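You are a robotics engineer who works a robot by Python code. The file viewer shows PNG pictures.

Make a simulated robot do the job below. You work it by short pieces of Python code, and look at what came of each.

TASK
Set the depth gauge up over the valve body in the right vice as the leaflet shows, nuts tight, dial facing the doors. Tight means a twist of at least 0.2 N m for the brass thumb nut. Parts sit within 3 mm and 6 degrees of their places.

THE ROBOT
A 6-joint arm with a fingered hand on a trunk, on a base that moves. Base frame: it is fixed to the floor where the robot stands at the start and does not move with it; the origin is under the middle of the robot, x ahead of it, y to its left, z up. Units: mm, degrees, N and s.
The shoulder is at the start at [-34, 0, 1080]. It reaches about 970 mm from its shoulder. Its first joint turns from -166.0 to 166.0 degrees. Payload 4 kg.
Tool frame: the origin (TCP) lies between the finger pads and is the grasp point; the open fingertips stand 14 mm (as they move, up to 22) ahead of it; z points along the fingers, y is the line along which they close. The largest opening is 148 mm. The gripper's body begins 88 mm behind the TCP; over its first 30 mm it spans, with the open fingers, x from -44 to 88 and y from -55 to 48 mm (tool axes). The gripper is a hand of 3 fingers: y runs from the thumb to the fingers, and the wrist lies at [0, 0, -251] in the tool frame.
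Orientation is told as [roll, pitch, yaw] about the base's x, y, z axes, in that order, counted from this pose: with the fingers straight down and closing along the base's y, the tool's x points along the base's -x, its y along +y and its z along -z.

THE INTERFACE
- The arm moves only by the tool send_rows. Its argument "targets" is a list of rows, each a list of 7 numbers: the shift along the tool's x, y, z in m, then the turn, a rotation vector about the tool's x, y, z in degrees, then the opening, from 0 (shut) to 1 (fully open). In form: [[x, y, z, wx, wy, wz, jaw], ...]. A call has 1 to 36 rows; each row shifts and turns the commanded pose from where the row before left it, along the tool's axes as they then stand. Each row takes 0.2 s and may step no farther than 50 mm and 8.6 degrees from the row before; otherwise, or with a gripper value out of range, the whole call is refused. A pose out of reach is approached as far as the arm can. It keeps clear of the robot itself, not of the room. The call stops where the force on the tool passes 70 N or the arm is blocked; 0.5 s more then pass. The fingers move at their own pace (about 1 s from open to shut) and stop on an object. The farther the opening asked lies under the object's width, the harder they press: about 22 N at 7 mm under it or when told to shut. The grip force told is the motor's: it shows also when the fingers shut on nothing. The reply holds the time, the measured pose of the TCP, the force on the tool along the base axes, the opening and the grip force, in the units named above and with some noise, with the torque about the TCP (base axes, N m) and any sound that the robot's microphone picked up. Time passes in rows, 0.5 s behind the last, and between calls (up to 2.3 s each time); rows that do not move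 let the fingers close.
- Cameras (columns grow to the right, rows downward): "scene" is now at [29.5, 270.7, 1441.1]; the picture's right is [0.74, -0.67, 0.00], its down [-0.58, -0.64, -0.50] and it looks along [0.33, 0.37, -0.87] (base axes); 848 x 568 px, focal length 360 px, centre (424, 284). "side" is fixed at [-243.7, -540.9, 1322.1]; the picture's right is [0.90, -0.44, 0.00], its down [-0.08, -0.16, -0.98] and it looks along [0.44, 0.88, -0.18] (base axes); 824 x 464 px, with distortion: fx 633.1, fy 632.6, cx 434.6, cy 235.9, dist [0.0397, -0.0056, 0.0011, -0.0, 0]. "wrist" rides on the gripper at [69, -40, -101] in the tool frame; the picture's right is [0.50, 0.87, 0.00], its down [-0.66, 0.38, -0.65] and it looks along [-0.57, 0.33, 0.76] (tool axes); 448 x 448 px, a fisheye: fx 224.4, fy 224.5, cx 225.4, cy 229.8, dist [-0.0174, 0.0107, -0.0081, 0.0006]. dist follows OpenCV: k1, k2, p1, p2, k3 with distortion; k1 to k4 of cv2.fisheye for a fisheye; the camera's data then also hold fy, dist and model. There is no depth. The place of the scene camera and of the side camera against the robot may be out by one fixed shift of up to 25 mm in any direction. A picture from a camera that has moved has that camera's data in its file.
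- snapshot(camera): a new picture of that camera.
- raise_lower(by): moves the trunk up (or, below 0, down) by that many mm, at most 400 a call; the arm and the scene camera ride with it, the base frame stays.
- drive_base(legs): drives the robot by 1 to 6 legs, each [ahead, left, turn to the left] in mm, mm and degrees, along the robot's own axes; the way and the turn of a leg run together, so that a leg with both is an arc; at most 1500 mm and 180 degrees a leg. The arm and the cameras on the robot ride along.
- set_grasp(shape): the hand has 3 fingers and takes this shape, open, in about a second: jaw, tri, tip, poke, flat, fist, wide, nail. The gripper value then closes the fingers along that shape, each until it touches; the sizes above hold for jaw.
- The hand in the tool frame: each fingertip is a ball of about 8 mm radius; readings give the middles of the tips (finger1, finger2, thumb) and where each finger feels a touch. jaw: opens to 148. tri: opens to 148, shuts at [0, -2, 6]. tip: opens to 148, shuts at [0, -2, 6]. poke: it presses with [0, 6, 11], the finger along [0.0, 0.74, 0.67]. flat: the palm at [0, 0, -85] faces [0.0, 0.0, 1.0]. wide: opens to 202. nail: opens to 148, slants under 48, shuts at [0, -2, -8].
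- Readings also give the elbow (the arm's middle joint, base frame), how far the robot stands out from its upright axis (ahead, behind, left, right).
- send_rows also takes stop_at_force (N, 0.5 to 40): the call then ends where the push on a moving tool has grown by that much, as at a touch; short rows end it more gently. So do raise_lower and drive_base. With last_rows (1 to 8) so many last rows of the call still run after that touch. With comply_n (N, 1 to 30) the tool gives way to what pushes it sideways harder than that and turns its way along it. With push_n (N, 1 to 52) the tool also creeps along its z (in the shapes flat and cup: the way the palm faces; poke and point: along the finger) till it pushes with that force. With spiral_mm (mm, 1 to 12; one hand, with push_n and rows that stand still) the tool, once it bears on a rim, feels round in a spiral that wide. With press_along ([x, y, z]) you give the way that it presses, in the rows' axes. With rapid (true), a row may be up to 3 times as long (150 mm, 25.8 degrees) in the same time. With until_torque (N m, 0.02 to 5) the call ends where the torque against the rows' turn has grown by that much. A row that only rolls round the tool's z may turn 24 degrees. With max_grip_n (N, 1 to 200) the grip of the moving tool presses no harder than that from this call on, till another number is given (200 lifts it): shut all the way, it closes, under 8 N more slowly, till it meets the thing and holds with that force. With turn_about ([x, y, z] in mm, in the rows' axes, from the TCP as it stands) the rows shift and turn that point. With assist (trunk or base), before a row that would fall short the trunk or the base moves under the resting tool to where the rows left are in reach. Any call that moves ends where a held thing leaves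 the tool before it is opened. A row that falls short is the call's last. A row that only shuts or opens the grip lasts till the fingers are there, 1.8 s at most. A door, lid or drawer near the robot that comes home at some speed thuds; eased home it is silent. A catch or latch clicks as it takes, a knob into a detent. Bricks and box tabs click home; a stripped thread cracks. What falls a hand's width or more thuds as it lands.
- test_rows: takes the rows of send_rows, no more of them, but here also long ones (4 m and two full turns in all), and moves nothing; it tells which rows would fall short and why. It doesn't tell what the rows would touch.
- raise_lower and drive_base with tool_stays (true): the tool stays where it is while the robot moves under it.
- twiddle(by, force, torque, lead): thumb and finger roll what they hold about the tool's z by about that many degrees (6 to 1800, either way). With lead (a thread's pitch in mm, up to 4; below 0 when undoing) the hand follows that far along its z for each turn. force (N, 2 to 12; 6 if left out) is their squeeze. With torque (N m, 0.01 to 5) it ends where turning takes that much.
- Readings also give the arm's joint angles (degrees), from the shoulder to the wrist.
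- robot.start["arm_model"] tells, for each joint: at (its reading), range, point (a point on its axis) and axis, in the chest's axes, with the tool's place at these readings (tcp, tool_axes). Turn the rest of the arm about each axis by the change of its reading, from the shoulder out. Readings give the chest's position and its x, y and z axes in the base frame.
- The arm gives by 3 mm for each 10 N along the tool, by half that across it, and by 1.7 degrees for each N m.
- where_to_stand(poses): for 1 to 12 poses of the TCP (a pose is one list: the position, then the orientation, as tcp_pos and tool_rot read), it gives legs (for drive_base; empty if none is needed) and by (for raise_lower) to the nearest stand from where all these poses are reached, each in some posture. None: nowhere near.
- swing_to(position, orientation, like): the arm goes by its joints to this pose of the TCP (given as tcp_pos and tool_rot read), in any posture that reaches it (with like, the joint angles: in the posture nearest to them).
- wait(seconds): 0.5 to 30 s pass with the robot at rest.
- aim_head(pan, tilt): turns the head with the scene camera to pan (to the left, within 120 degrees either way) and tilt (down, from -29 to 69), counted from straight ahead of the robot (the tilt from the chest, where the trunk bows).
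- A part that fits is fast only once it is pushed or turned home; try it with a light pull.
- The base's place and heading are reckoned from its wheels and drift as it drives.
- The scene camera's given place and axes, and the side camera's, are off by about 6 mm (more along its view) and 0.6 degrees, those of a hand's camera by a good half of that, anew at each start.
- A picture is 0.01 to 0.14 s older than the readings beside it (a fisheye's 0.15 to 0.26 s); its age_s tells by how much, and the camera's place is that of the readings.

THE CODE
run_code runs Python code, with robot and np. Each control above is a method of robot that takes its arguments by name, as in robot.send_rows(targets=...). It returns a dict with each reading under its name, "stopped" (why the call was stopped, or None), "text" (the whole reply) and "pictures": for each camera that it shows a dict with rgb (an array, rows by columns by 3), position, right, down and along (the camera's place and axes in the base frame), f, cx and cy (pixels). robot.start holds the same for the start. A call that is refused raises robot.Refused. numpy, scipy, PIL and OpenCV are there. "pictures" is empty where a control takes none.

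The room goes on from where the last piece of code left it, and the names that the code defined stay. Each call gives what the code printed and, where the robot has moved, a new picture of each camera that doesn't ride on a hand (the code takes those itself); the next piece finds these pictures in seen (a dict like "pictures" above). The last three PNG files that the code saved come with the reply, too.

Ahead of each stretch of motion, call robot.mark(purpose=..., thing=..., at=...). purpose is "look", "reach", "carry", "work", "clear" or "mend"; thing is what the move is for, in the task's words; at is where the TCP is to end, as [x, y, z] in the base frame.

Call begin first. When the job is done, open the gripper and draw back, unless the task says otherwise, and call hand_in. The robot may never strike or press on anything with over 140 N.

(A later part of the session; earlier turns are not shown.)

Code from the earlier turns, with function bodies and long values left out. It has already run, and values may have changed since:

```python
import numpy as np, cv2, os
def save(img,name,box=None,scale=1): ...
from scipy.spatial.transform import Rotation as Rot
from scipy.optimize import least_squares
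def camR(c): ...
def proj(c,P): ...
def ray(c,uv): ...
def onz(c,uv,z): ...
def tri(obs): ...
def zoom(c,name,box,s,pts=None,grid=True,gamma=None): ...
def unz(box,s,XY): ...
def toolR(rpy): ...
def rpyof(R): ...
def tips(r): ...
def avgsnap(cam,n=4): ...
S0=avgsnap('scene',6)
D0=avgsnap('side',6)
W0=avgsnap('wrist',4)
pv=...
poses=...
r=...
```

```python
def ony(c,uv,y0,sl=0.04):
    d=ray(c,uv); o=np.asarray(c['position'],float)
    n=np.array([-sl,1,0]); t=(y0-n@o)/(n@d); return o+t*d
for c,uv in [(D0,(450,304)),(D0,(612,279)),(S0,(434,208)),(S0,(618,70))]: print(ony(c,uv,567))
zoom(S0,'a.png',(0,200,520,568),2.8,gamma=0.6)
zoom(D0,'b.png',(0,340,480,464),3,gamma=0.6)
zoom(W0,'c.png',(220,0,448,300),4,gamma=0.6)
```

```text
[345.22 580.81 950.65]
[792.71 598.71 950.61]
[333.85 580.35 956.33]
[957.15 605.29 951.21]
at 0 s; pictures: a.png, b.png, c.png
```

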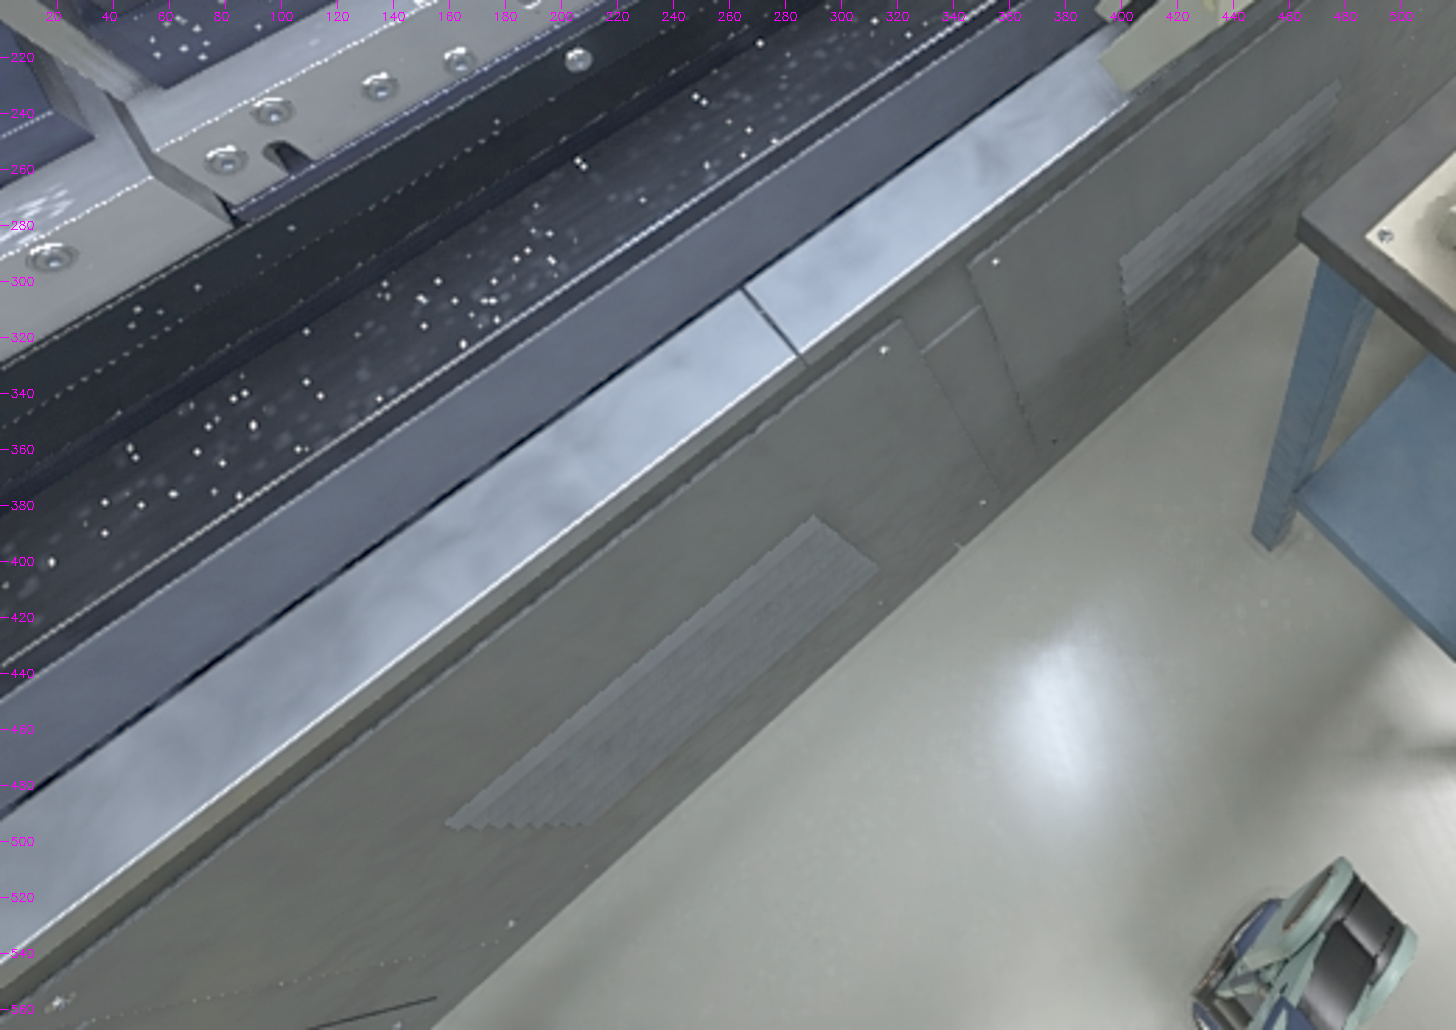

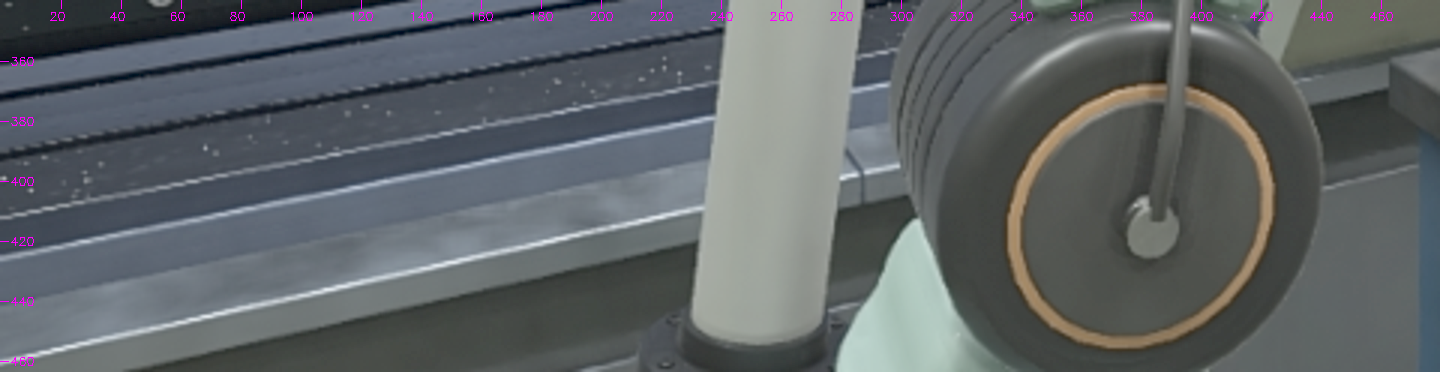

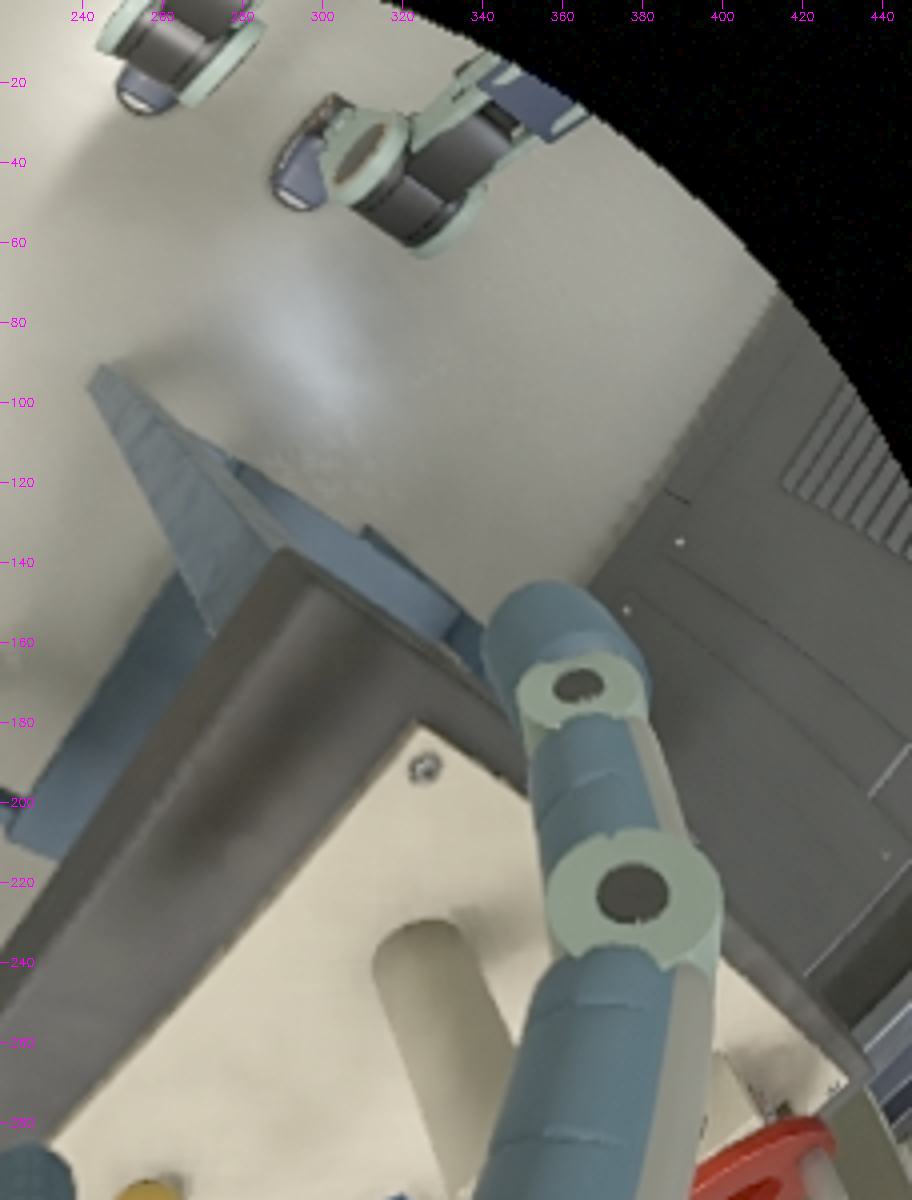

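```python
for a,b in [((315,324),(441,213)),((351,379),(389.5,135)),((376,357),(376,152)),((341.5,394),(387,122)),((481,508),(326,62)),((530,470),(245,92))]:
    print(*tri([(S0,a),(W0,b)]))
am=robot.start['arm_model']
AT=np.array(am['at']);PT=np.array(am['point']);AX=np.array(am['axis']);RG=np.array(am['range'])
TC=np.array(am['tcp']);TA=np.array(am['tool_axes']).T
IDX=[0,1,3,4,5,6]
def fk(q):
    R=np.eye(3);t=np.zeros(3);pts=[]
    for i in range(7):
        pts.append(R@PT[i]+t)
        if i==2: continue
        Ri=Rot.from_rotvec(AX[i]/np.linalg.norm(AX[i])*np.radians(q[i]-AT[i])).as_matrix()
        t=R@(PT[i]-Ri@PT[i])+t; R=R@Ri
    return R@TC+t,R@TA,np.array(pts)
def ik(p,R,chp,chR,q0=None):
    pl=chR.T@(np.array(p)-chp); Rl=chR.T@R
    q0=np.array(AT if q0 is None else q0,float)
    def f(x):
        q=np.zeros(7);q[IDX]=x; a,b,_=fk(q)
        return np.r_[a-pl,200*Rot.from_matrix(b@Rl.T).as_rotvec()]
    s=least_squares(f,np.clip(q0[IDX],RG[IDX,0]+.1,RG[IDX,1]-.1),bounds=(RG[IDX,0],RG[IDX,1]))
    q=np.zeros(7);q[IDX]=s.x
    return q,np.linalg.norm(s.fun)
chp0=np.array(robot.start['chest position']);chR0=np.array(robot.start['chest axes']).T
print(chp0+chR0@fk(AT)[0], chp0+fk(AT)[2]@chR0.T)
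print(np.linalg.norm(PT[3]-PT[1]),np.linalg.norm(PT[5]-PT[3]),np.linalg.norm(PT[5]-TC))
for el in (2,10,20,30,40):
    q=AT.copy();q[3]=el;pp=fk(q)[2];print(el,np.linalg.norm(pp[5]-pp[1]))
```

```text
[133.73 741.83 616.36] [array([ 15.9, -21.4]), array([  7.1, -15.3])]
[ 74.49 709.41 147.56] [array([ 0.6, -1.7]), array([ 0.1, -1.1])]
[194.39 716.23 140.25] [array([ 0.8, -1.9]), array([ 0.2, -1.4])]
[ 14.49 715.24  61.32] [array([ 0.3, -0.9]), array([ 0.1, -0.6])]
[115.02 148.68 365.71] [array([ 0.1, -2.1]), array([-0.1, -1.3])]
[373.77  54.41 -85.33] [array([ 0.1, -0.7]), array([-0. , -0.4])]
[399.32 -45.3  974.1 ] [[ -61.05   -0.3   914.94]
 [ -33.41   -0.3  1080.15]
 [   1.     -2.1  1187.04]
 [ 117.14  -10.5  1424.94]
 [ 224.44  -23.2  1380.22]
 [ 399.28  -45.3  1224.74]
 [ 399.34  -45.3  1154.77]]
376.35968168761116 347.6917312793043 250.64277368398234
2 721.2656246999031
10 723.9342343133976
20 722.318144397878
30 715.2134950969476
40 702.6746208456865
at 0 s; pictures: none, as the robot has not moved
```

```python
for p in [[22,-1005,1140,0,0,90],[22,-905,1200,0,0,90],[22,-1205,1140,0,0,90],[-1100,0,1140,0,0,90],[1000,0,1140,0,0,0],[900,250,1140,0,0,0],[800,250,1140,0,0,0],[22,960,1140,0,0,90],[22,930,1200,0,0,90],[-250,930,1200,0,0,90]]:
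    r=robot.where_to_stand(poses=[p]); print(p,r['text'].replace('\n',' | '))
```

```text
[22, -1005, 1140, 0, 0, 90] legs: [[0.0, -525.0, 0.0]] | by: 0.0
[22, -905, 1200, 0, 0, 90] legs: [[75.0, -450.0, 0.0]] | by: 0.0
[22, -1205, 1140, 0, 0, 90] legs: [[0.0, -750.0, 0.0]] | by: 0.0
[-1100, 0, 1140, 0, 0, 90] legs: [[-675.0, -225.0, 0.0]] | by: 0.0
[1000, 0, 1140, 0, 0, 0] legs: [[675.0, -300.0, 0.0]] | by: 0.0
[900, 250, 1140, 0, 0, 0] legs: [[1125.0, -75.0, 0.0]] | by: 0.0
[800, 250, 1140, 0, 0, 0] legs: [[750.0, -225.0, 0.0], [0.0, 0.0, 30.0]] | by: 0.0
[22, 960, 1140, 0, 0, 90] legs: [[0.0, 375.0, 0.0], [0.0, 0.0, 15.0]] | by: 0.0
[22, 930, 1200, 0, 0, 90] legs: [[0.0, 375.0, 0.0], [0.0, 0.0, 15.0]] | by: 0.0
[-250, 930, 1200, 0, 0, 90] legs: [[-150.0, 375.0, 0.0], [0.0, 0.0, -30.0]] | by: 0.0
at 0 s; pictures: scene, side
```

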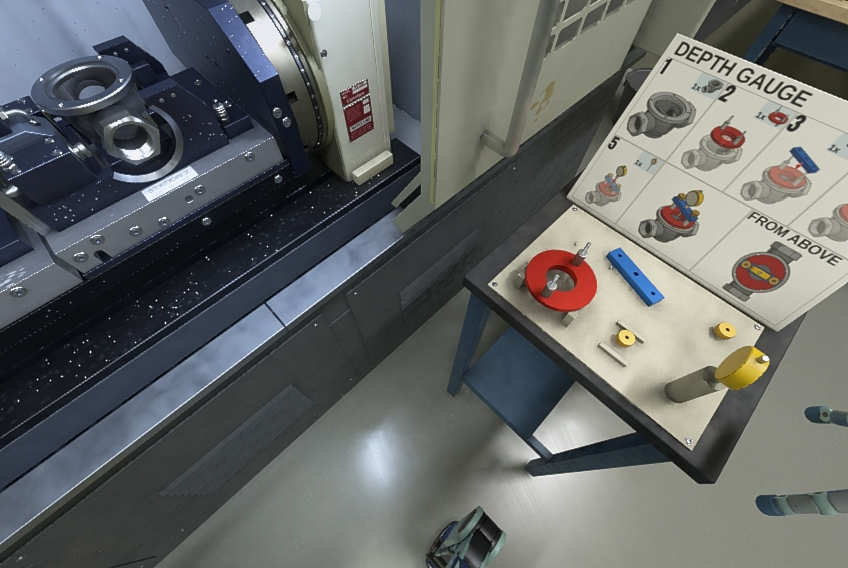

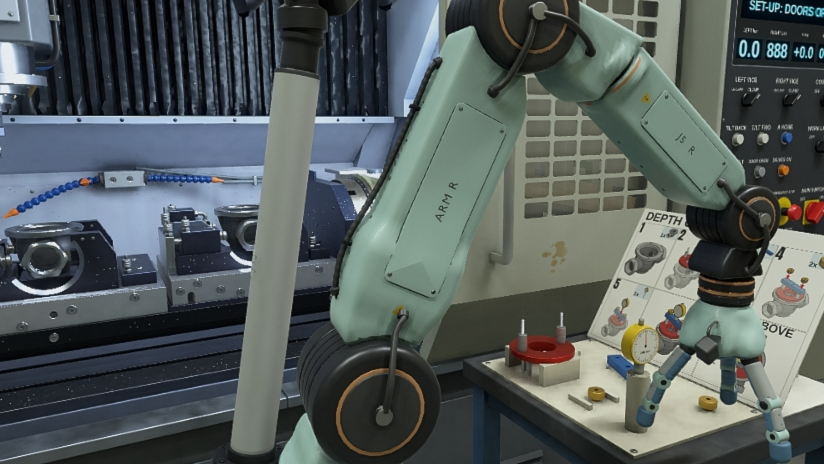

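```python
LOG=[]
def st(r):
    global cur
    cur=r
    keys=['clock','stopped','tcp_pos','tool_rot','force','ft_torque','width','gripper_force','fingertips','joint angles']
    print(' | '.join(f"{k}: {r.get(k)}" for k in keys))
    return r
VIEWS={}
def keep(name,cam,n=3):
    c=avgsnap(cam,n); r=robot.snapshot(camera=cam)
    c['st']={k:v for k,v in r.items() if k not in('pictures','text')}
    VIEWS[name]=c; return c
for nme,c in (('S0',S0),('D0',D0),('W0',W0)):
    c['st']={k:v for k,v in robot.start.items() if k not in('pictures','text')}; VIEWS[nme]=c
robot.mark(purpose='reach',thing='red ring',at=[399,-45,1058])
r=robot.raise_lower(by=85); print(r['text'])
S1=keep('S1','scene'); W1=keep('W1','wrist'); D1=keep('D1','side')
r=robot.aim_head(pan=-45,tilt=50); print(r['text']); cur=r
save(W1['rgb'],'a.png',None,2)
```

```text
clock: 1.6
tcp_pos: [398.6, -45.5, 1056.0]
tool_rot: [0.0, 0.1, -0.1]
force: [-0.6, -0.2, -0.3]
ft_torque: [0.02, 0.02, -0.02]
width: 147.8
gripper_force: 0.1
shape: jaw
fingertips: [[71.2, 40.8, 5.8], [-71.3, 41.4, 5.4], [0.2, -82.3, 5.5]]
joint angles: [6.5, 11.3, 0.0, 119.4, 0.5, 45.9, -96.9]
elbow: [128.0, -13.2, 1523.5]
trunk travel left (down, up): [-317.0, 0.0]
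robot x, y, heading: [-0.1, -1.0, 0.1]
stands out: [480.0, 260.0, 409.0, 260.0]
chest position: [-35.3, -0.5, 1171.7]
chest axes: [[0.9979, 0.0, -0.0649], [0.0, 1.0, 0.0], [0.0649, 0.0, 0.9979]]
head pan, tilt: [47.8, 60.1]
clock: 3.7
tcp_pos: [398.3, -46.4, 1059.1]
tool_rot: [0.0, 0.0, -0.1]
force: [0.3, 0.4, -0.3]
ft_torque: [0.02, -0.01, 0.01]
width: 147.8
gripper_force: 0.2
shape: jaw
fingertips: [[71.2, 40.8, 5.8], [-71.3, 41.4, 5.4], [0.2, -82.3, 5.5]]
joint angles: [6.5, 11.1, 0.0, 119.2, 0.5, 46.1, -96.9]
elbow: [124.6, -11.1, 1523.7]
trunk travel left (down, up): [-317.0, 0.0]
robot x, y, heading: [-0.3, -1.0, 0.1]
stands out: [482.0, 260.0, 354.0, 260.0]
chest position: [-35.4, -0.5, 1171.5]
chest axes: [[0.9978, 0.0, -0.0656], [0.0, 1.0, 0.0], [0.0656, 0.0, 0.9978]]
head pan, tilt: [-45.0, 50.1]
at 4 s; pictures: scene, side, a.png
```

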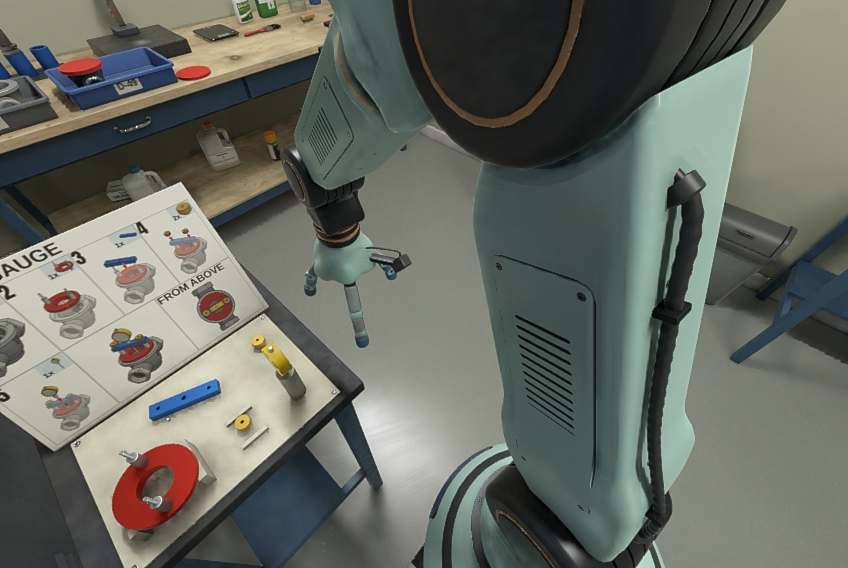

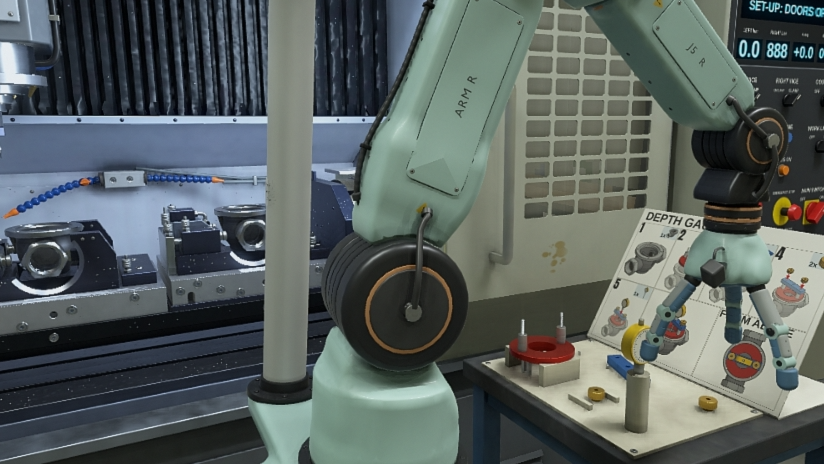

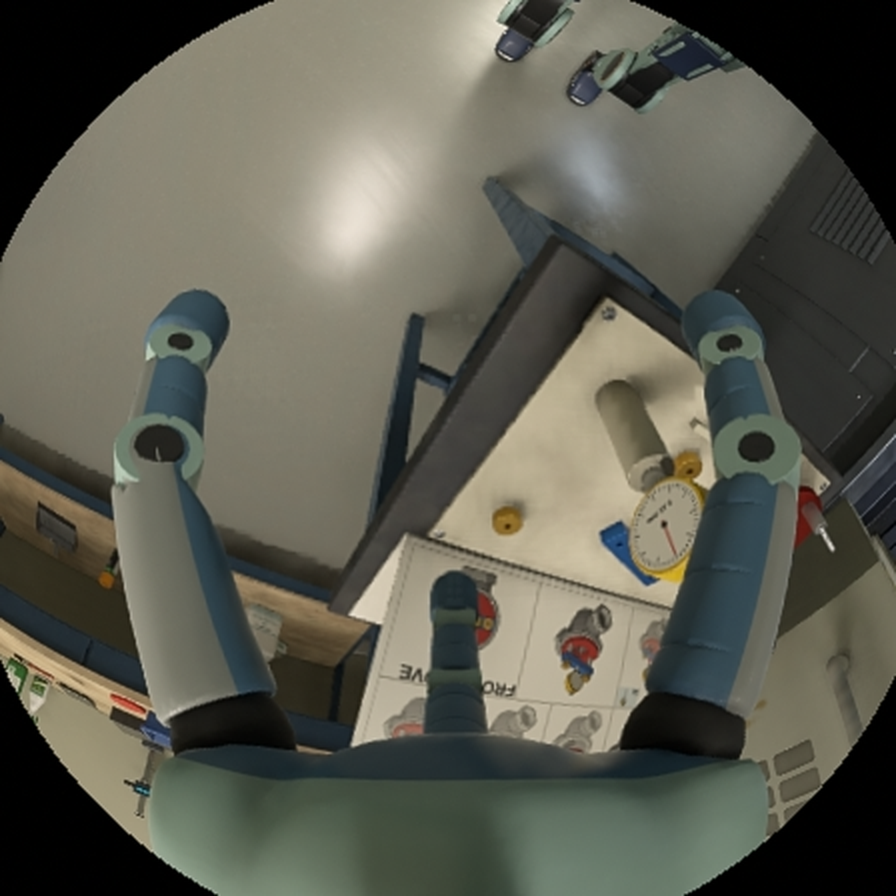

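```python
S2=keep('S2','scene'); D2=keep('D2','side'); W2=keep('W2','wrist')
for c in (S0,S1,S2): print(c['position'],c['along'],c['right'])
zoom(D2,'a.png',(200,190,280,260),16)
zoom(S1,'b.png',(0,40,200,200),7)
zoom(S2,'c.png',(0,170,290,450),5)
```

```text
[  29.5  270.7 1441.1] [ 0.33  0.37 -0.87] [ 0.74 -0.67  0.  ]
[  22.7  270.7 1530.3] [ 0.33  0.37 -0.87] [ 0.74 -0.67  0.  ]
[  36.2  141.6 1545.7] [ 0.45 -0.45 -0.77] [-0.71 -0.71  0.  ]
at 4 s; pictures: a.png, b.png, c.png
```

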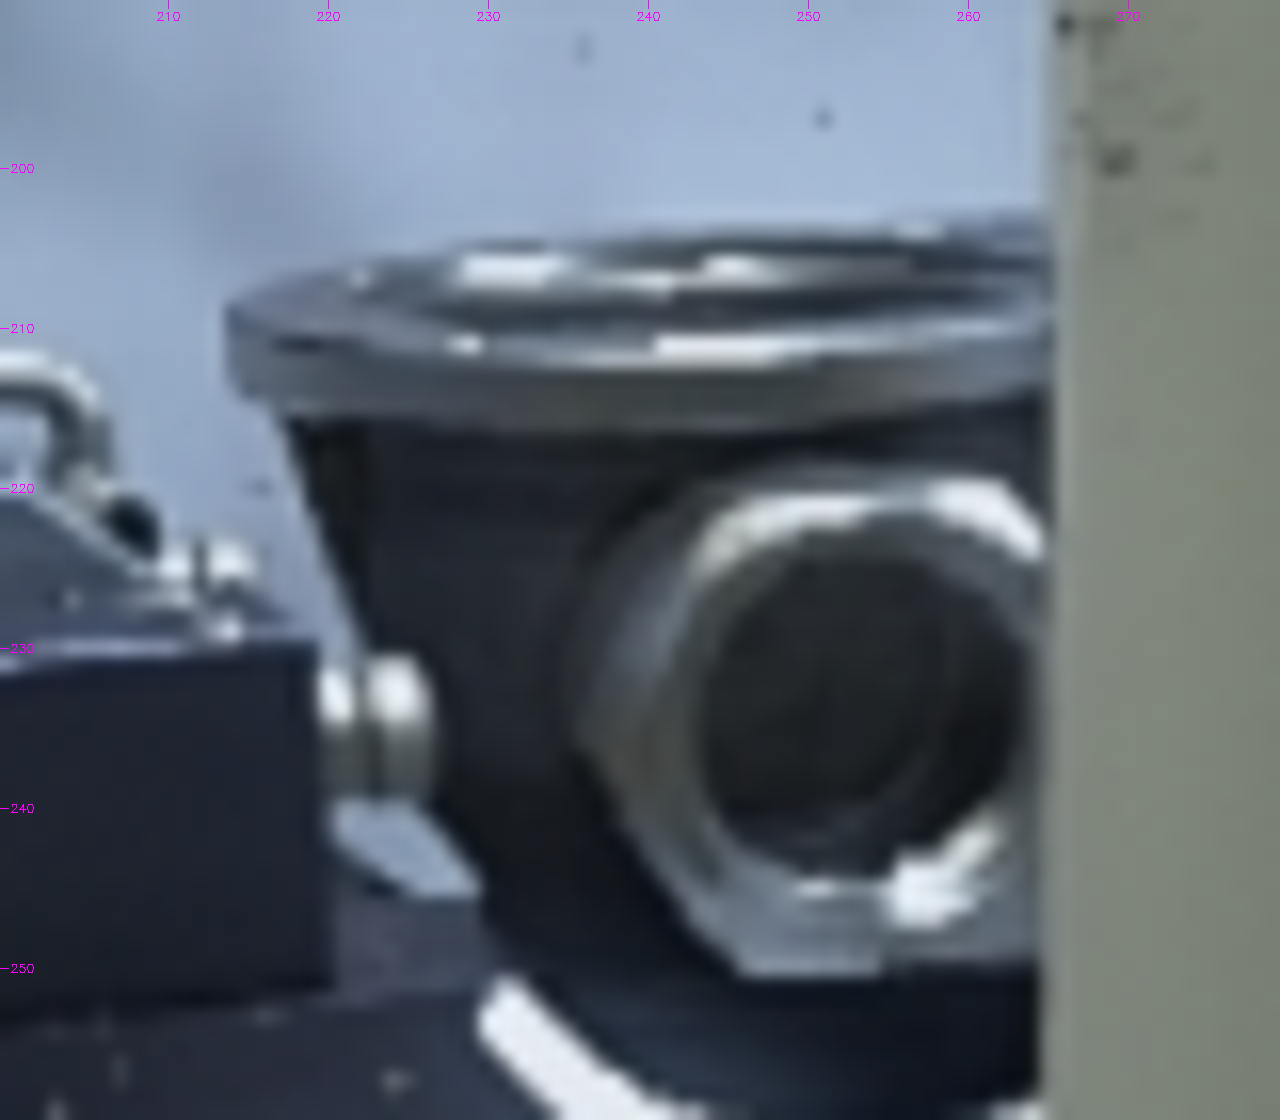

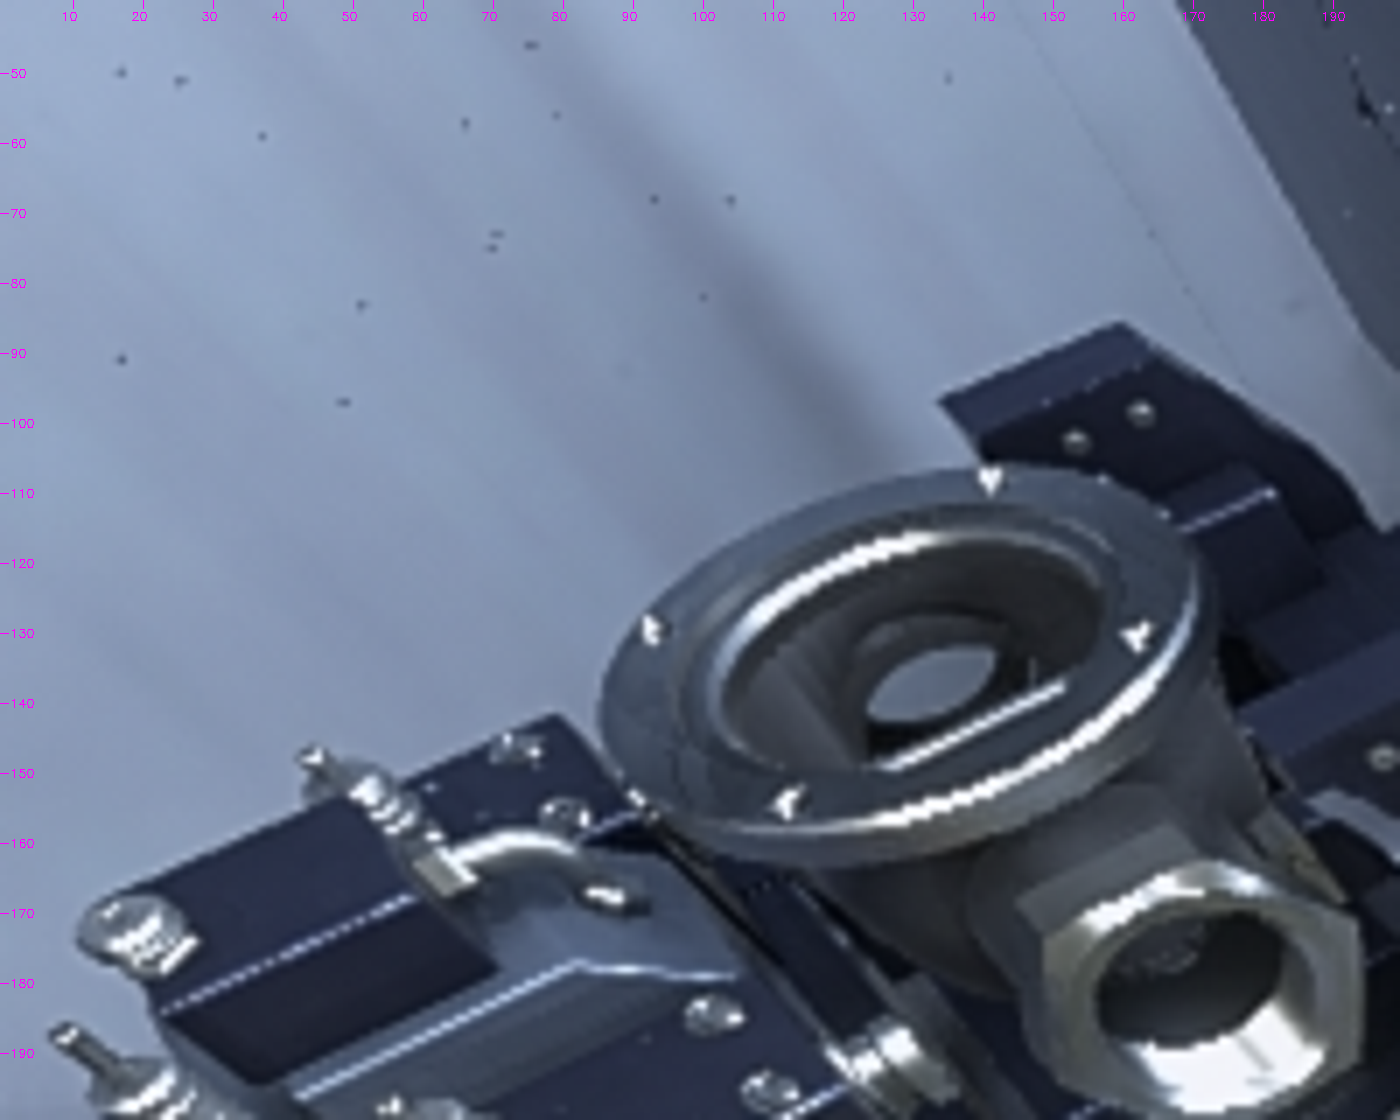

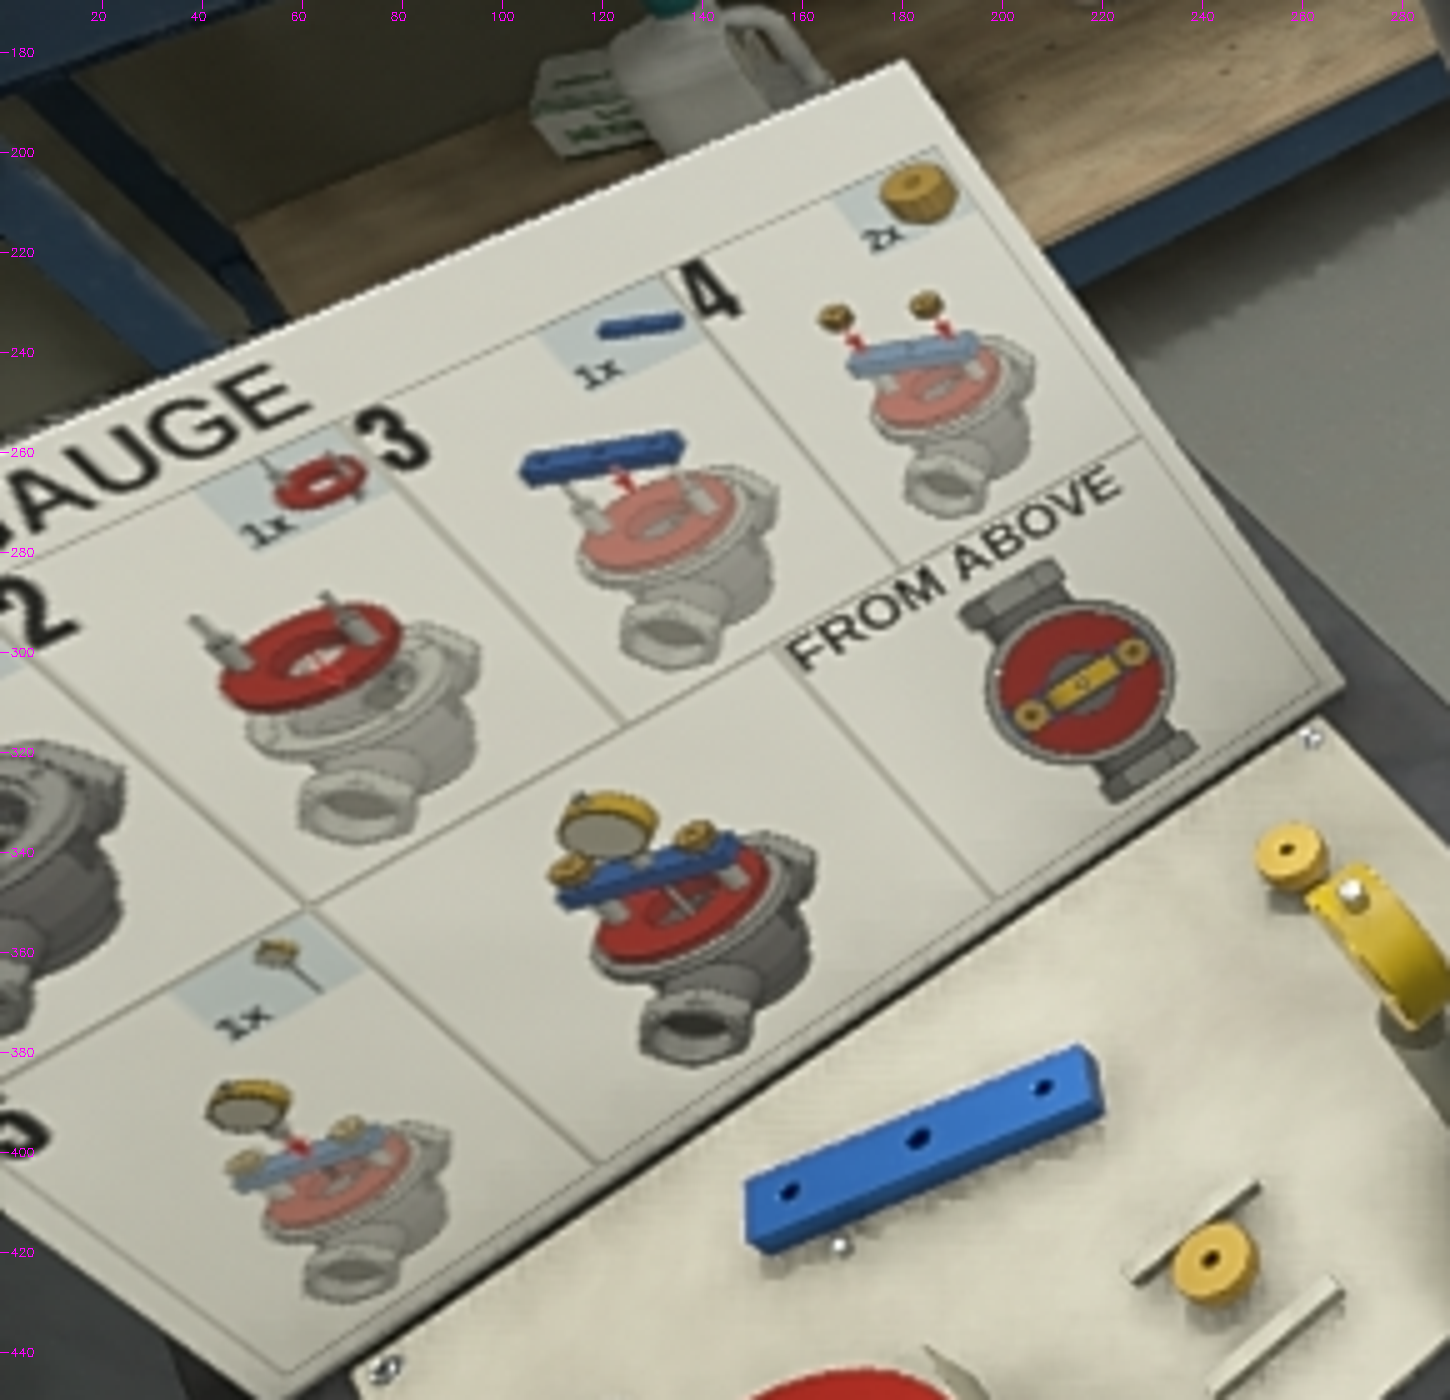

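```python
dots0=[(40.7,78.9),(99.1,56.8),(120.6,80.0),(60.3,104.5)]
dots1=[(92.7,129.5),(141.1,108.2),(162.1,130.6),(112.2,154.4)]
dotsD=[(222,206.8),(256.7,203.9),None,(228.5,211)]
for a,b,d in zip(dots0,dots1,dotsD):
    print(tri([(S0,a),(S1,b)]), tri([(S0,a),(S1,b),(D2,d)]) if d else None)
chp=np.array(cur['chest position']);chR=np.array(cur['chest axes']).T
def stand(x,y,h):
    Rz=Rot.from_euler('z',h,degrees=True).as_matrix()
    return Rz@chp+[x,y,0],Rz@chR
def tryp(p,rpy,s,q0=None):
    best=None
    cp,cR=s
    b=np.degrees(np.arctan2(*(cR.T@(np.array(p)-cp))[1::-1]))
    for j7 in(-120,0,120):
        q,e=ik(p,toolR(rpy),cp,cR,[-b,30,0,70,0,70,j7])
        if best is None or e<best[1]-1e-3: best=(q,e)
    return best
for sx,sy,h in[(20,390,80),(20,410,80)]:
    s=stand(sx,sy,h); print(sx,sy,h)
    for p,rpy in[([22,1025,1125],[0,0,2]),([22,1025,1190],[0,0,2]),([65,1025,1210],[0,0,2]),([-21,1025,1210],[0,0,2]),([22,1025,1310],[0,0,2]),([22,1025,1310],[20,0,2]),([565,103,900],[0,0,0]),([420,340,920],[0,0,0]),([420,340,1100],[0,0,0])]:
        print(p,rpy,*tryp(p,rpy,s))
```

```text
(array([ -36.68, 1046.44, 1129.4 ]), [array([-0.3,  0.1]), array([ 0.2, -0.1])]) (array([ -34.92, 1056.59, 1122.68]), [array([3.2, 1.2]), array([ 2.4, -0. ]), array([-2.5, -1.4])])
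(array([  47.16, 1047.29, 1130.57]), [array([-0.6,  0.2]), array([ 0.5, -0.2])]) (array([  49.43, 1061.2 , 1122.98]), [array([1.7, 1.1]), array([ 1.7, -0.4]), array([-1.7, -0.8])])
(array([  50.14,  964.91, 1128.94]), [array([-0.4,  0.2]), array([ 0.3, -0.2])]) None
(array([ -33.59,  960.38, 1129.42]), [array([-0.4,  0.2]), array([ 0.3, -0.2])]) (array([ -32.19,  970.48, 1122.45]), [array([2.8, 1.1]), array([ 2.2, -0.3]), array([-2.3, -1.2])])
20 390 80
[22, 1025, 1125] [0, 0, 2] [-10.01  41.85   0.    55.5   -0.67  78.96  -1.88] 1.8231770071560116e-12
[22, 1025, 1190] [0, 0, 2] [-10.08  42.03   0.    44.42  -0.66  89.85  -1.94] 2.541782501916112e-13
[65, 1025, 1210] [0, 0, 2] [-6.14 43.39  0.   38.48 -0.4  94.39 -5.91] 2.276908952846439e-12
[-21, 1025, 1210] [0, 0, 2] [-14.07  43.37   0.    38.69  -0.92  94.29   1.97] 3.6142140795912e-13
[22, 1025, 1310] [0, 0, 2] [-10.22  48.45   0.    12.06  -0.75 112.    -2.13] 17.8255795598807
[22, 1025, 1310] [20, 0, 2] [-9.9  25.03  0.   56.6   0.13 74.69 -2.25] 2.5299787850971085e-13
[565, 103, 900] [0, 0, 0] [ 107.15   56.48    0.     76.1     4.79   48.64 -120.36] 2.4742939044302424e-13
[420, 340, 920] [0, 0, 0] [  86.36   30.94    0.    124.58    9.07   24.52 -104.62] 1.474850756546714e-13
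[420, 340, 1100] [0, 0, 0] [  88.04   10.3     0.    116.99    4.73   52.68 -100.91] 1.8068795807846027e-13
20 410 80
[22, 1025, 1125] [0, 0, 2] [-10.01  37.72   0.    63.02  -0.67  75.56  -1.84] 2.0145981157223735e-13
[22, 1025, 1190] [0, 0, 2] [-10.08  36.98   0.    53.61  -0.66  85.71  -1.89] 3.548555708948498e-12
[65, 1025, 1210] [0, 0, 2] [-6.01 37.67  0.   49.01 -0.39 89.59 -6.  ] 9.816728960040629e-14
[-21, 1025, 1210] [0, 0, 2] [-14.2   37.67   0.    49.16  -0.92  89.52   2.18] 4.417681007212646e-13
[22, 1025, 1310] [0, 0, 2] [-10.22  48.03   0.    12.06  -0.74 114.87  -2.13] 6.384477629296933
[22, 1025, 1310] [20, 0, 2] [-9.89 20.98  0.   63.04  0.13 72.3  -2.26] 1.346585596838326e-13
[565, 103, 900] [0, 0, 0] [ 108.78   57.92    0.     73.23    4.64   50.17 -121.8 ] 1.2462851956891452e-11
[420, 340, 920] [0, 0, 0] [  89.16   31.35    0.    124.06    8.99   24.81 -107.34] 1.4615075698792432e-13
[420, 340, 1100] [0, 0, 0] [  90.83   10.85    0.    116.49    4.72   52.81 -103.69] 1.1591255682514328e-13
at 4 s; pictures: none, as the robot has not moved
```

```python
robot.mark(purpose='reach',thing='stand between trolley and right vice',at=[398,-46,1059])
r=robot.drive_base(legs=[[40,170,85]],tool_stays=True); st(r)
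x,y,h=r['robot x, y, heading']; print(x,y,h)
if r['stopped'] is None:
    d=Rot.from_euler('z',-h,degrees=True).apply([20-x,385-y,0])
    print(d)
    r=robot.drive_base(legs=[[float(d[0]),float(d[1]),0]],tool_stays=True); print(r['text']); cur=r
```

```text
clock: 16.1 | stopped: None | tcp_pos: [402.7, -31.9, 1058.3] | tool_rot: [0.1, 0.0, 1.5] | force: [0.9, -0.7, -0.3] | ft_torque: [0.02, -0.03, -0.03] | width: 147.8 | gripper_force: 0.0 | fingertips: [[71.2, 40.8, 5.8], [-71.3, 41.4, 5.4], [0.2, -82.3, 5.5]] | joint angles: [106.5, 28.9, 0.0, 98.5, 4.7, 53.7, -114.6]
-80.2 142.0 86.2
[249.11 -83.88   0.  ]
clock: 22.1
tcp_pos: [400.7, -34.2, 1057.7]
tool_rot: [0.2, 0.0, 1.4]
force: [-1.2, -0.3, 0.4]
ft_torque: [0.01, 0.0, -0.04]
width: 147.8
gripper_force: 0.1
shape: jaw
fingertips: [[71.2, 40.8, 5.8], [-71.3, 41.4, 5.4], [0.2, -82.3, 5.5]]
joint angles: [134.1, 37.4, 0.0, 86.5, 3.3, 58.8, -141.1]
elbow: [196.5, 202.4, 1453.3]
trunk travel left (down, up): [-317.0, -1.0]
robot x, y, heading: [18.8, 381.9, 86.2]
stands out: [260.0, 481.0, 355.0, 485.0]
chest position: [20.1, 347.0, 1171.2]
chest axes: [[0.0683, 0.9955, -0.0654], [-0.9977, 0.0685, -0.0003], [0.0042, 0.0653, 0.9979]]
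head pan, tilt: [-45.0, 50.1]
at 22 s; pictures: scene, side
```

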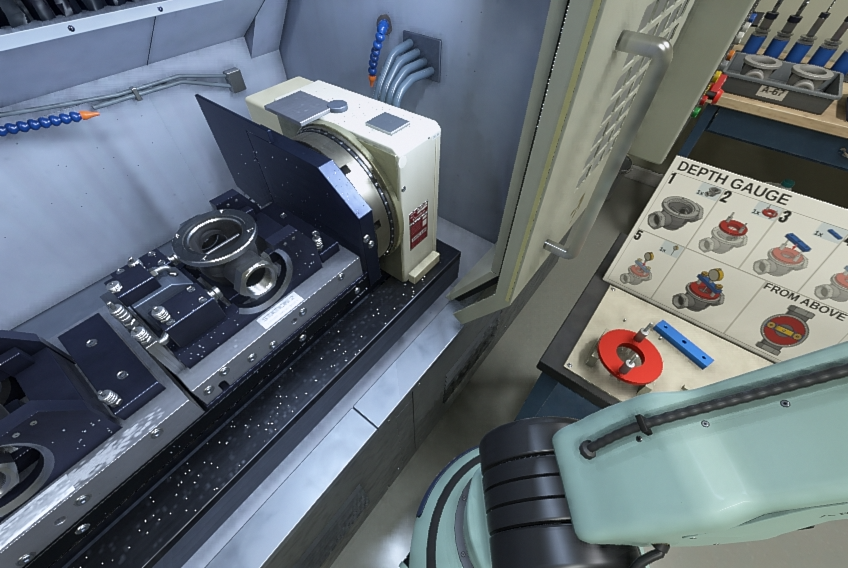

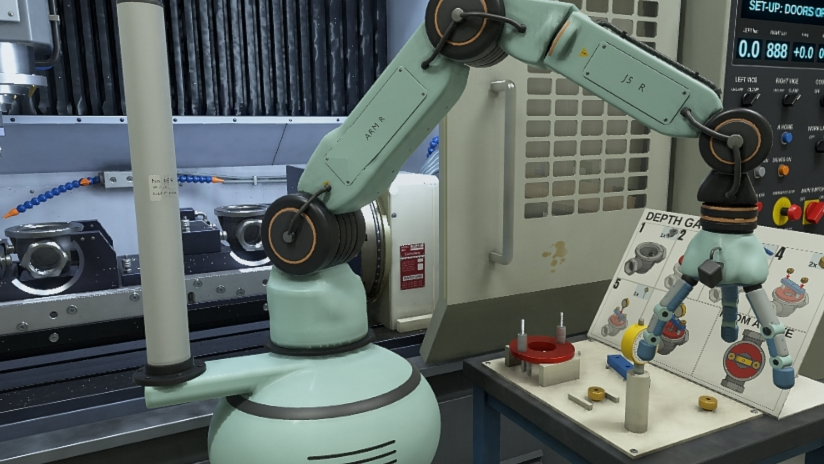

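```python
from scipy.spatial.transform import Slerp
def state(n=4):
    L=[robot.snapshot(camera='wrist') for i in range(n)]
    p=np.mean([l['tcp_pos'] for l in L],0); R=Rot.from_matrix([toolR(l['tool_rot']) for l in L]).mean().as_matrix()
    return p,R
def mkrows(p0,R0_,wps,jaw0,vmax=40,wmax=7.5,rnd=30,ease=True,nmin=1):
    """wps: list of (pos,R,jaw). Smooth path with rounded corners, eased at both ends."""
    P=[np.array(p0,float)]+[np.array(w[0],float) for w in wps]
    RR=[R0_]+[w[1] for w in wps]; J=[jaw0]+[w[2] for w in wps]
    seg=[max(np.linalg.norm(P[i+1]-P[i]),np.degrees(Rot.from_matrix(RR[i].T@RR[i+1]).magnitude())*vmax/wmax,1e-3) for i in range(len(P)-1)]
    s=np.r_[0,np.cumsum(seg)]; L=s[-1]
    P=np.array(P)
    def pos(u):
        q=np.array([np.interp(u,s,P[:,k]) for k in range(3)])
        for i in range(1,len(P)-1):
            r=min(rnd,seg[i-1]/2,seg[i]/2)
            if r>0 and abs(u-s[i])<r:
                t=(u-s[i]+r)/(2*r)
                a=P[i]+(P[i-1]-P[i])*r/seg[i-1]; b=P[i]+(P[i+1]-P[i])*r/seg[i]
                q=(1-t)**2*a+2*t*(1-t)*P[i]+t*t*b
        return q
    sl=Slerp(s,Rot.from_matrix(RR))
    n=nmin
    while True:
        w=np.ones(n)
        if ease and n>=3: w[0]=.5; w[-1]=.4
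        if ease and n>=6: w[0]=.35;w[1]=.75; w[-1]=.3; w[-2]=.7
        if L*w.max()/w.sum()<=vmax: break
        n+=1
    U=np.minimum(np.cumsum(w)/w.sum()*L,L)
    rows=[];pp=P[0];Rp=R0_
    for u in U:
        q=pos(u);Rq=sl(u).as_matrix()
        rows.append([*(Rp.T@(q-pp)/1000),*np.degrees(Rot.from_matrix(Rp.T@Rq).as_rotvec()),float(np.clip(np.interp(u,s,J),0,1))])
        pp,Rp=q,Rq
    return [[float(v) for v in r] for r in rows]
JAW=1.0
def go(wps,vmax=40,wmax=7.5,rnd=30,test=False,ease=True,nmin=1,start=None,**kw):
    global JAW
    p,R=start if start is not None else state()
    W=[]
    for w in wps:
        Rw=w[1] if (w[1] is not None and np.shape(w[1])==(3,3)) else (toolR(w[1]) if w[1] is not None else (W[-1][1] if W else R))
        W.append((w[0],Rw,w[2] if len(w)>2 and w[2] is not None else (W[-1][2] if W else JAW)))
    rows=mkrows(p,R,W,JAW,vmax,wmax,rnd,ease,nmin)
    if test:
        r=robot.test_rows(targets=rows[:36]); print(len(rows),r['text']); return r
    assert len(rows)<=36,len(rows)
    r=robot.send_rows(targets=rows,**kw); JAW=W[-1][2]
    st(r)
    for k in r:
        if k not in KNOWN: print('  ',k,':',r[k])
    return r
KNOWN=set(robot.start.keys())
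S3=keep('S3','scene'); D3=keep('D3','side'); W3=keep('W3','wrist')
robot.mark(purpose='reach',thing='red ring',at=[415,350,925])
go([([402,-10,1110],[0,0,2]),([408,150,1125],[0,0,3])])
W4=keep('W4','wrist'); D4=keep('D4','side'); S4=keep('S4','scene')
save(W4['rgb'],'a.png',None,3)
zoom(S3,'b.png',(160,190,300,320),9)
```

```text
Traceback (most recent call last):
  File "code18", line 58, in <module>
    go([([402,-10,1110],[0,0,2]),([408,150,1125],[0,0,3])])
    ~~^^^^^^^^^^^^^^^^^^^^^^^^^^^^^^^^^^^^^^^^^^^^^^^^^^^^^
  File "code18", line 41, in go
    p,R=start if start is not None else state()
                                        ~~~~~^^
  File "code18", line 5, in state
    p=np.mean([l['tcp_pos'] for l in L],0); R=Rot.from_matrix([toolR(l['tool_rot']) for l in L]).mean().as_matrix()
               ~^^^^^^^^^^^
KeyError: 'tcp_pos'
at 22 s; pictures: none, as the robot has not moved
```

```python
r=robot.snapshot(camera='wrist'); print(r.keys()); print(r['text'])
for i in range(4):
    c=robot.snapshot(camera='wrist')['pictures']['wrist']; print(np.array2string(np.r_[c['position'],c['right'],c['along']],precision=4))
for nme in ('W0','W1','W2','W3'): print(VIEWS[nme]['position'])
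c=W0; Rt=toolR(robot.start['tool_rot']); print(Rt.T@(c['position']-np.array(robot.start['tcp_pos'])), np.array2string(camR(c)@Rt,precision=4))
c=W3; Rt=toolR(cur['tool_rot']); print(Rt.T@(c['position']-np.array(cur['tcp_pos'])), np.array2string(camR(c)@Rt,precision=4))
print(D3['position'],D3['right'],S3['position'])
```

```text
dict_keys(['stopped', 'text', 'taken', 'pictures'])
taken
[ 333.      -77.     1158.5      -0.5199    0.8542    0.0002    0.5608    0.3415   -0.7543]
[ 333.      -77.     1158.5      -0.5199    0.8542    0.0002    0.5608    0.3415   -0.7543]
[ 333.      -77.     1158.5      -0.5199    0.8542    0.0002    0.5608    0.3415   -0.7543]
[ 333.      -77.     1158.5      -0.5199    0.8542    0.0002    0.5608    0.3415   -0.7543]
[ 329.4  -83.4 1075.3]
[ 329.4  -83.4 1157. ]
[ 330.9  -84.7 1158.2]
[ 333.   -77.  1158.5]
[  69.42  -38.5  -102.02] [[ 0.4995  0.8663 -0.0019]
 [-0.6568  0.3773 -0.6529]
 [-0.5649  0.3274  0.7575]]
[  68.73  -40.78 -100.94] [[ 0.4989  0.8667  0.0028]
 [-0.6538  0.3784 -0.6553]
 [-0.569   0.3251  0.7554]]
[-243.7 -541.1 1322.1] [ 0.9  -0.44  0.  ] [-116.7  427.  1545.7]
at 22 s; pictures: none, as the robot has not moved
```

```python
g=lambda c: cv2.cvtColor(c['rgb'],cv2.COLOR_RGB2GRAY).astype(np.float32)
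print(cv2.phaseCorrelate(g(W1)[150:330,230:340],g(W2)[150:330,230:340]))
CAMT=np.array([69.,-40,-101]); CAMR=np.array([[0.4992,0.8665,0.0005],[-0.6553,0.3779,-0.6541],[-0.567,0.3262,0.7564]]); u,s_,vt=np.linalg.svd(CAMR); CAMR=u@vt
def fkpose(r):
    cp=np.array(r['chest position']);cR=np.array(r['chest axes']).T
    a,b,_=fk(np.array(r['joint angles'])); return cp+cR@a,cR@b
def meas(r): return np.array(r['tcp_pos'],float),toolR(r['tool_rot'])
def campose2tool(c):
    Rt=camR(c).T@CAMR; return np.array(c['position'])-Rt@CAMT,Rt
print(fkpose(cur)[0],meas(cur)[0],campose2tool(W3)[0])
CMD=[(meas(cur)[0]+campose2tool(W3)[0])/2,meas(cur)[1]]
def state(): return CMD[0].copy(),CMD[1].copy()
def applyrows(rows):
    p,R=CMD
    for w in rows:
        p=p+R@np.array(w[:3])*1000; R=R@Rot.from_rotvec(np.radians(w[3:6])).as_matrix()
    CMD[0],CMD[1]=p,R
def resync(r=None):
    r=r or cur; c=robot.snapshot(camera='wrist')['pictures']['wrist']
    a,Ra=meas(r); b,Rb=campose2tool(c)
    CMD[0]=(a+b)/2; CMD[1]=Rot.from_matrix([Ra,Rb]).mean().as_matrix()
def send(rows,**kw):
    global JAW
    r=robot.send_rows(targets=rows,**kw); JAW=rows[-1][6]
    applyrows(rows); st(r)
    for k in r:
        if k not in KNOWN: print('  ',k,':',r[k])
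    if r['stopped'] or any(k in kw for k in('push_n','comply_n','spiral_mm')): resync(r); print('   resynced',CMD[0])
    else: print('   cmd',CMD[0],rpyof(CMD[1]),'meas-cmd',meas(r)[0]-CMD[0])
    LOG.append((r,CMD[0].copy(),CMD[1].copy()))
    return r
def go(wps,vmax=40,wmax=7.5,rnd=30,test=False,ease=True,nmin=1,extra=None,**kw):
    p,R=state(); W=[]
    for w in wps:
        Rw=w[1] if (w[1] is not None and np.shape(w[1])==(3,3)) else (toolR(w[1]) if w[1] is not None else (W[-1][1] if W else R))
        W.append((w[0],Rw,w[2] if len(w)>2 and w[2] is not None else (W[-1][2] if W else JAW)))
    rows=mkrows(p,R,W,JAW,vmax,wmax,rnd,ease,nmin)
    if extra: rows+=extra
    if test:
        r=robot.test_rows(targets=rows[:36]); print(len(rows),r['text']); return r
    assert len(rows)<=36,len(rows)
    return send(rows,**kw)
def keep(name,cam,n=3):
    c=avgsnap(cam,n); c['st']={k:v for k,v in cur.items() if k not in('pictures','text')}; c['cmd']=state()
    VIEWS[name]=c; return c
S3=keep('S3','scene'); D3=keep('D3','side'); W3=keep('W3','wrist')
robot.mark(purpose='reach',thing='red ring',at=[415,350,925])
go([([402,-10,1110],[0,0,2]),([408,150,1125],[0,0,3])])
W4=keep('W4','wrist'); D4=keep('D4','side'); S4=keep('S4','scene')
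save(W4['rgb'],'a.png',None,3)
zoom(S3,'b.png',(160,190,300,320),9)
```

```text
((-0.8539173439208199, 1.74864452770764), 1.0153255420260958)
[ 401.37  -35.   1057.34] [ 400.7  -34.2 1057.7] [ 401.26  -35.12 1057.76]
clock: 24.1 | stopped: None | tcp_pos: [408.3, 150.0, 1124.8] | tool_rot: [-0.1, 0.0, 2.7] | force: [-1.0, 0.4, -0.1] | ft_torque: [0.04, -0.03, 0.02] | width: 147.8 | gripper_force: 0.0 | fingertips: [[71.2, 40.8, 5.8], [-71.3, 41.4, 5.4], [0.2, -82.3, 5.5]] | joint angles: [117.9, 16.3, 0.0, 106.5, 3.8, 59.0, -126.5]
   joints allow a turn about the tool's z of : [300.0, -40.0]
   cmd [ 408.  150. 1125.] [0. 0. 3.] meas-cmd [ 0.3  0.  -0.2]
at 24 s; pictures: scene, side, a.png, b.png
```

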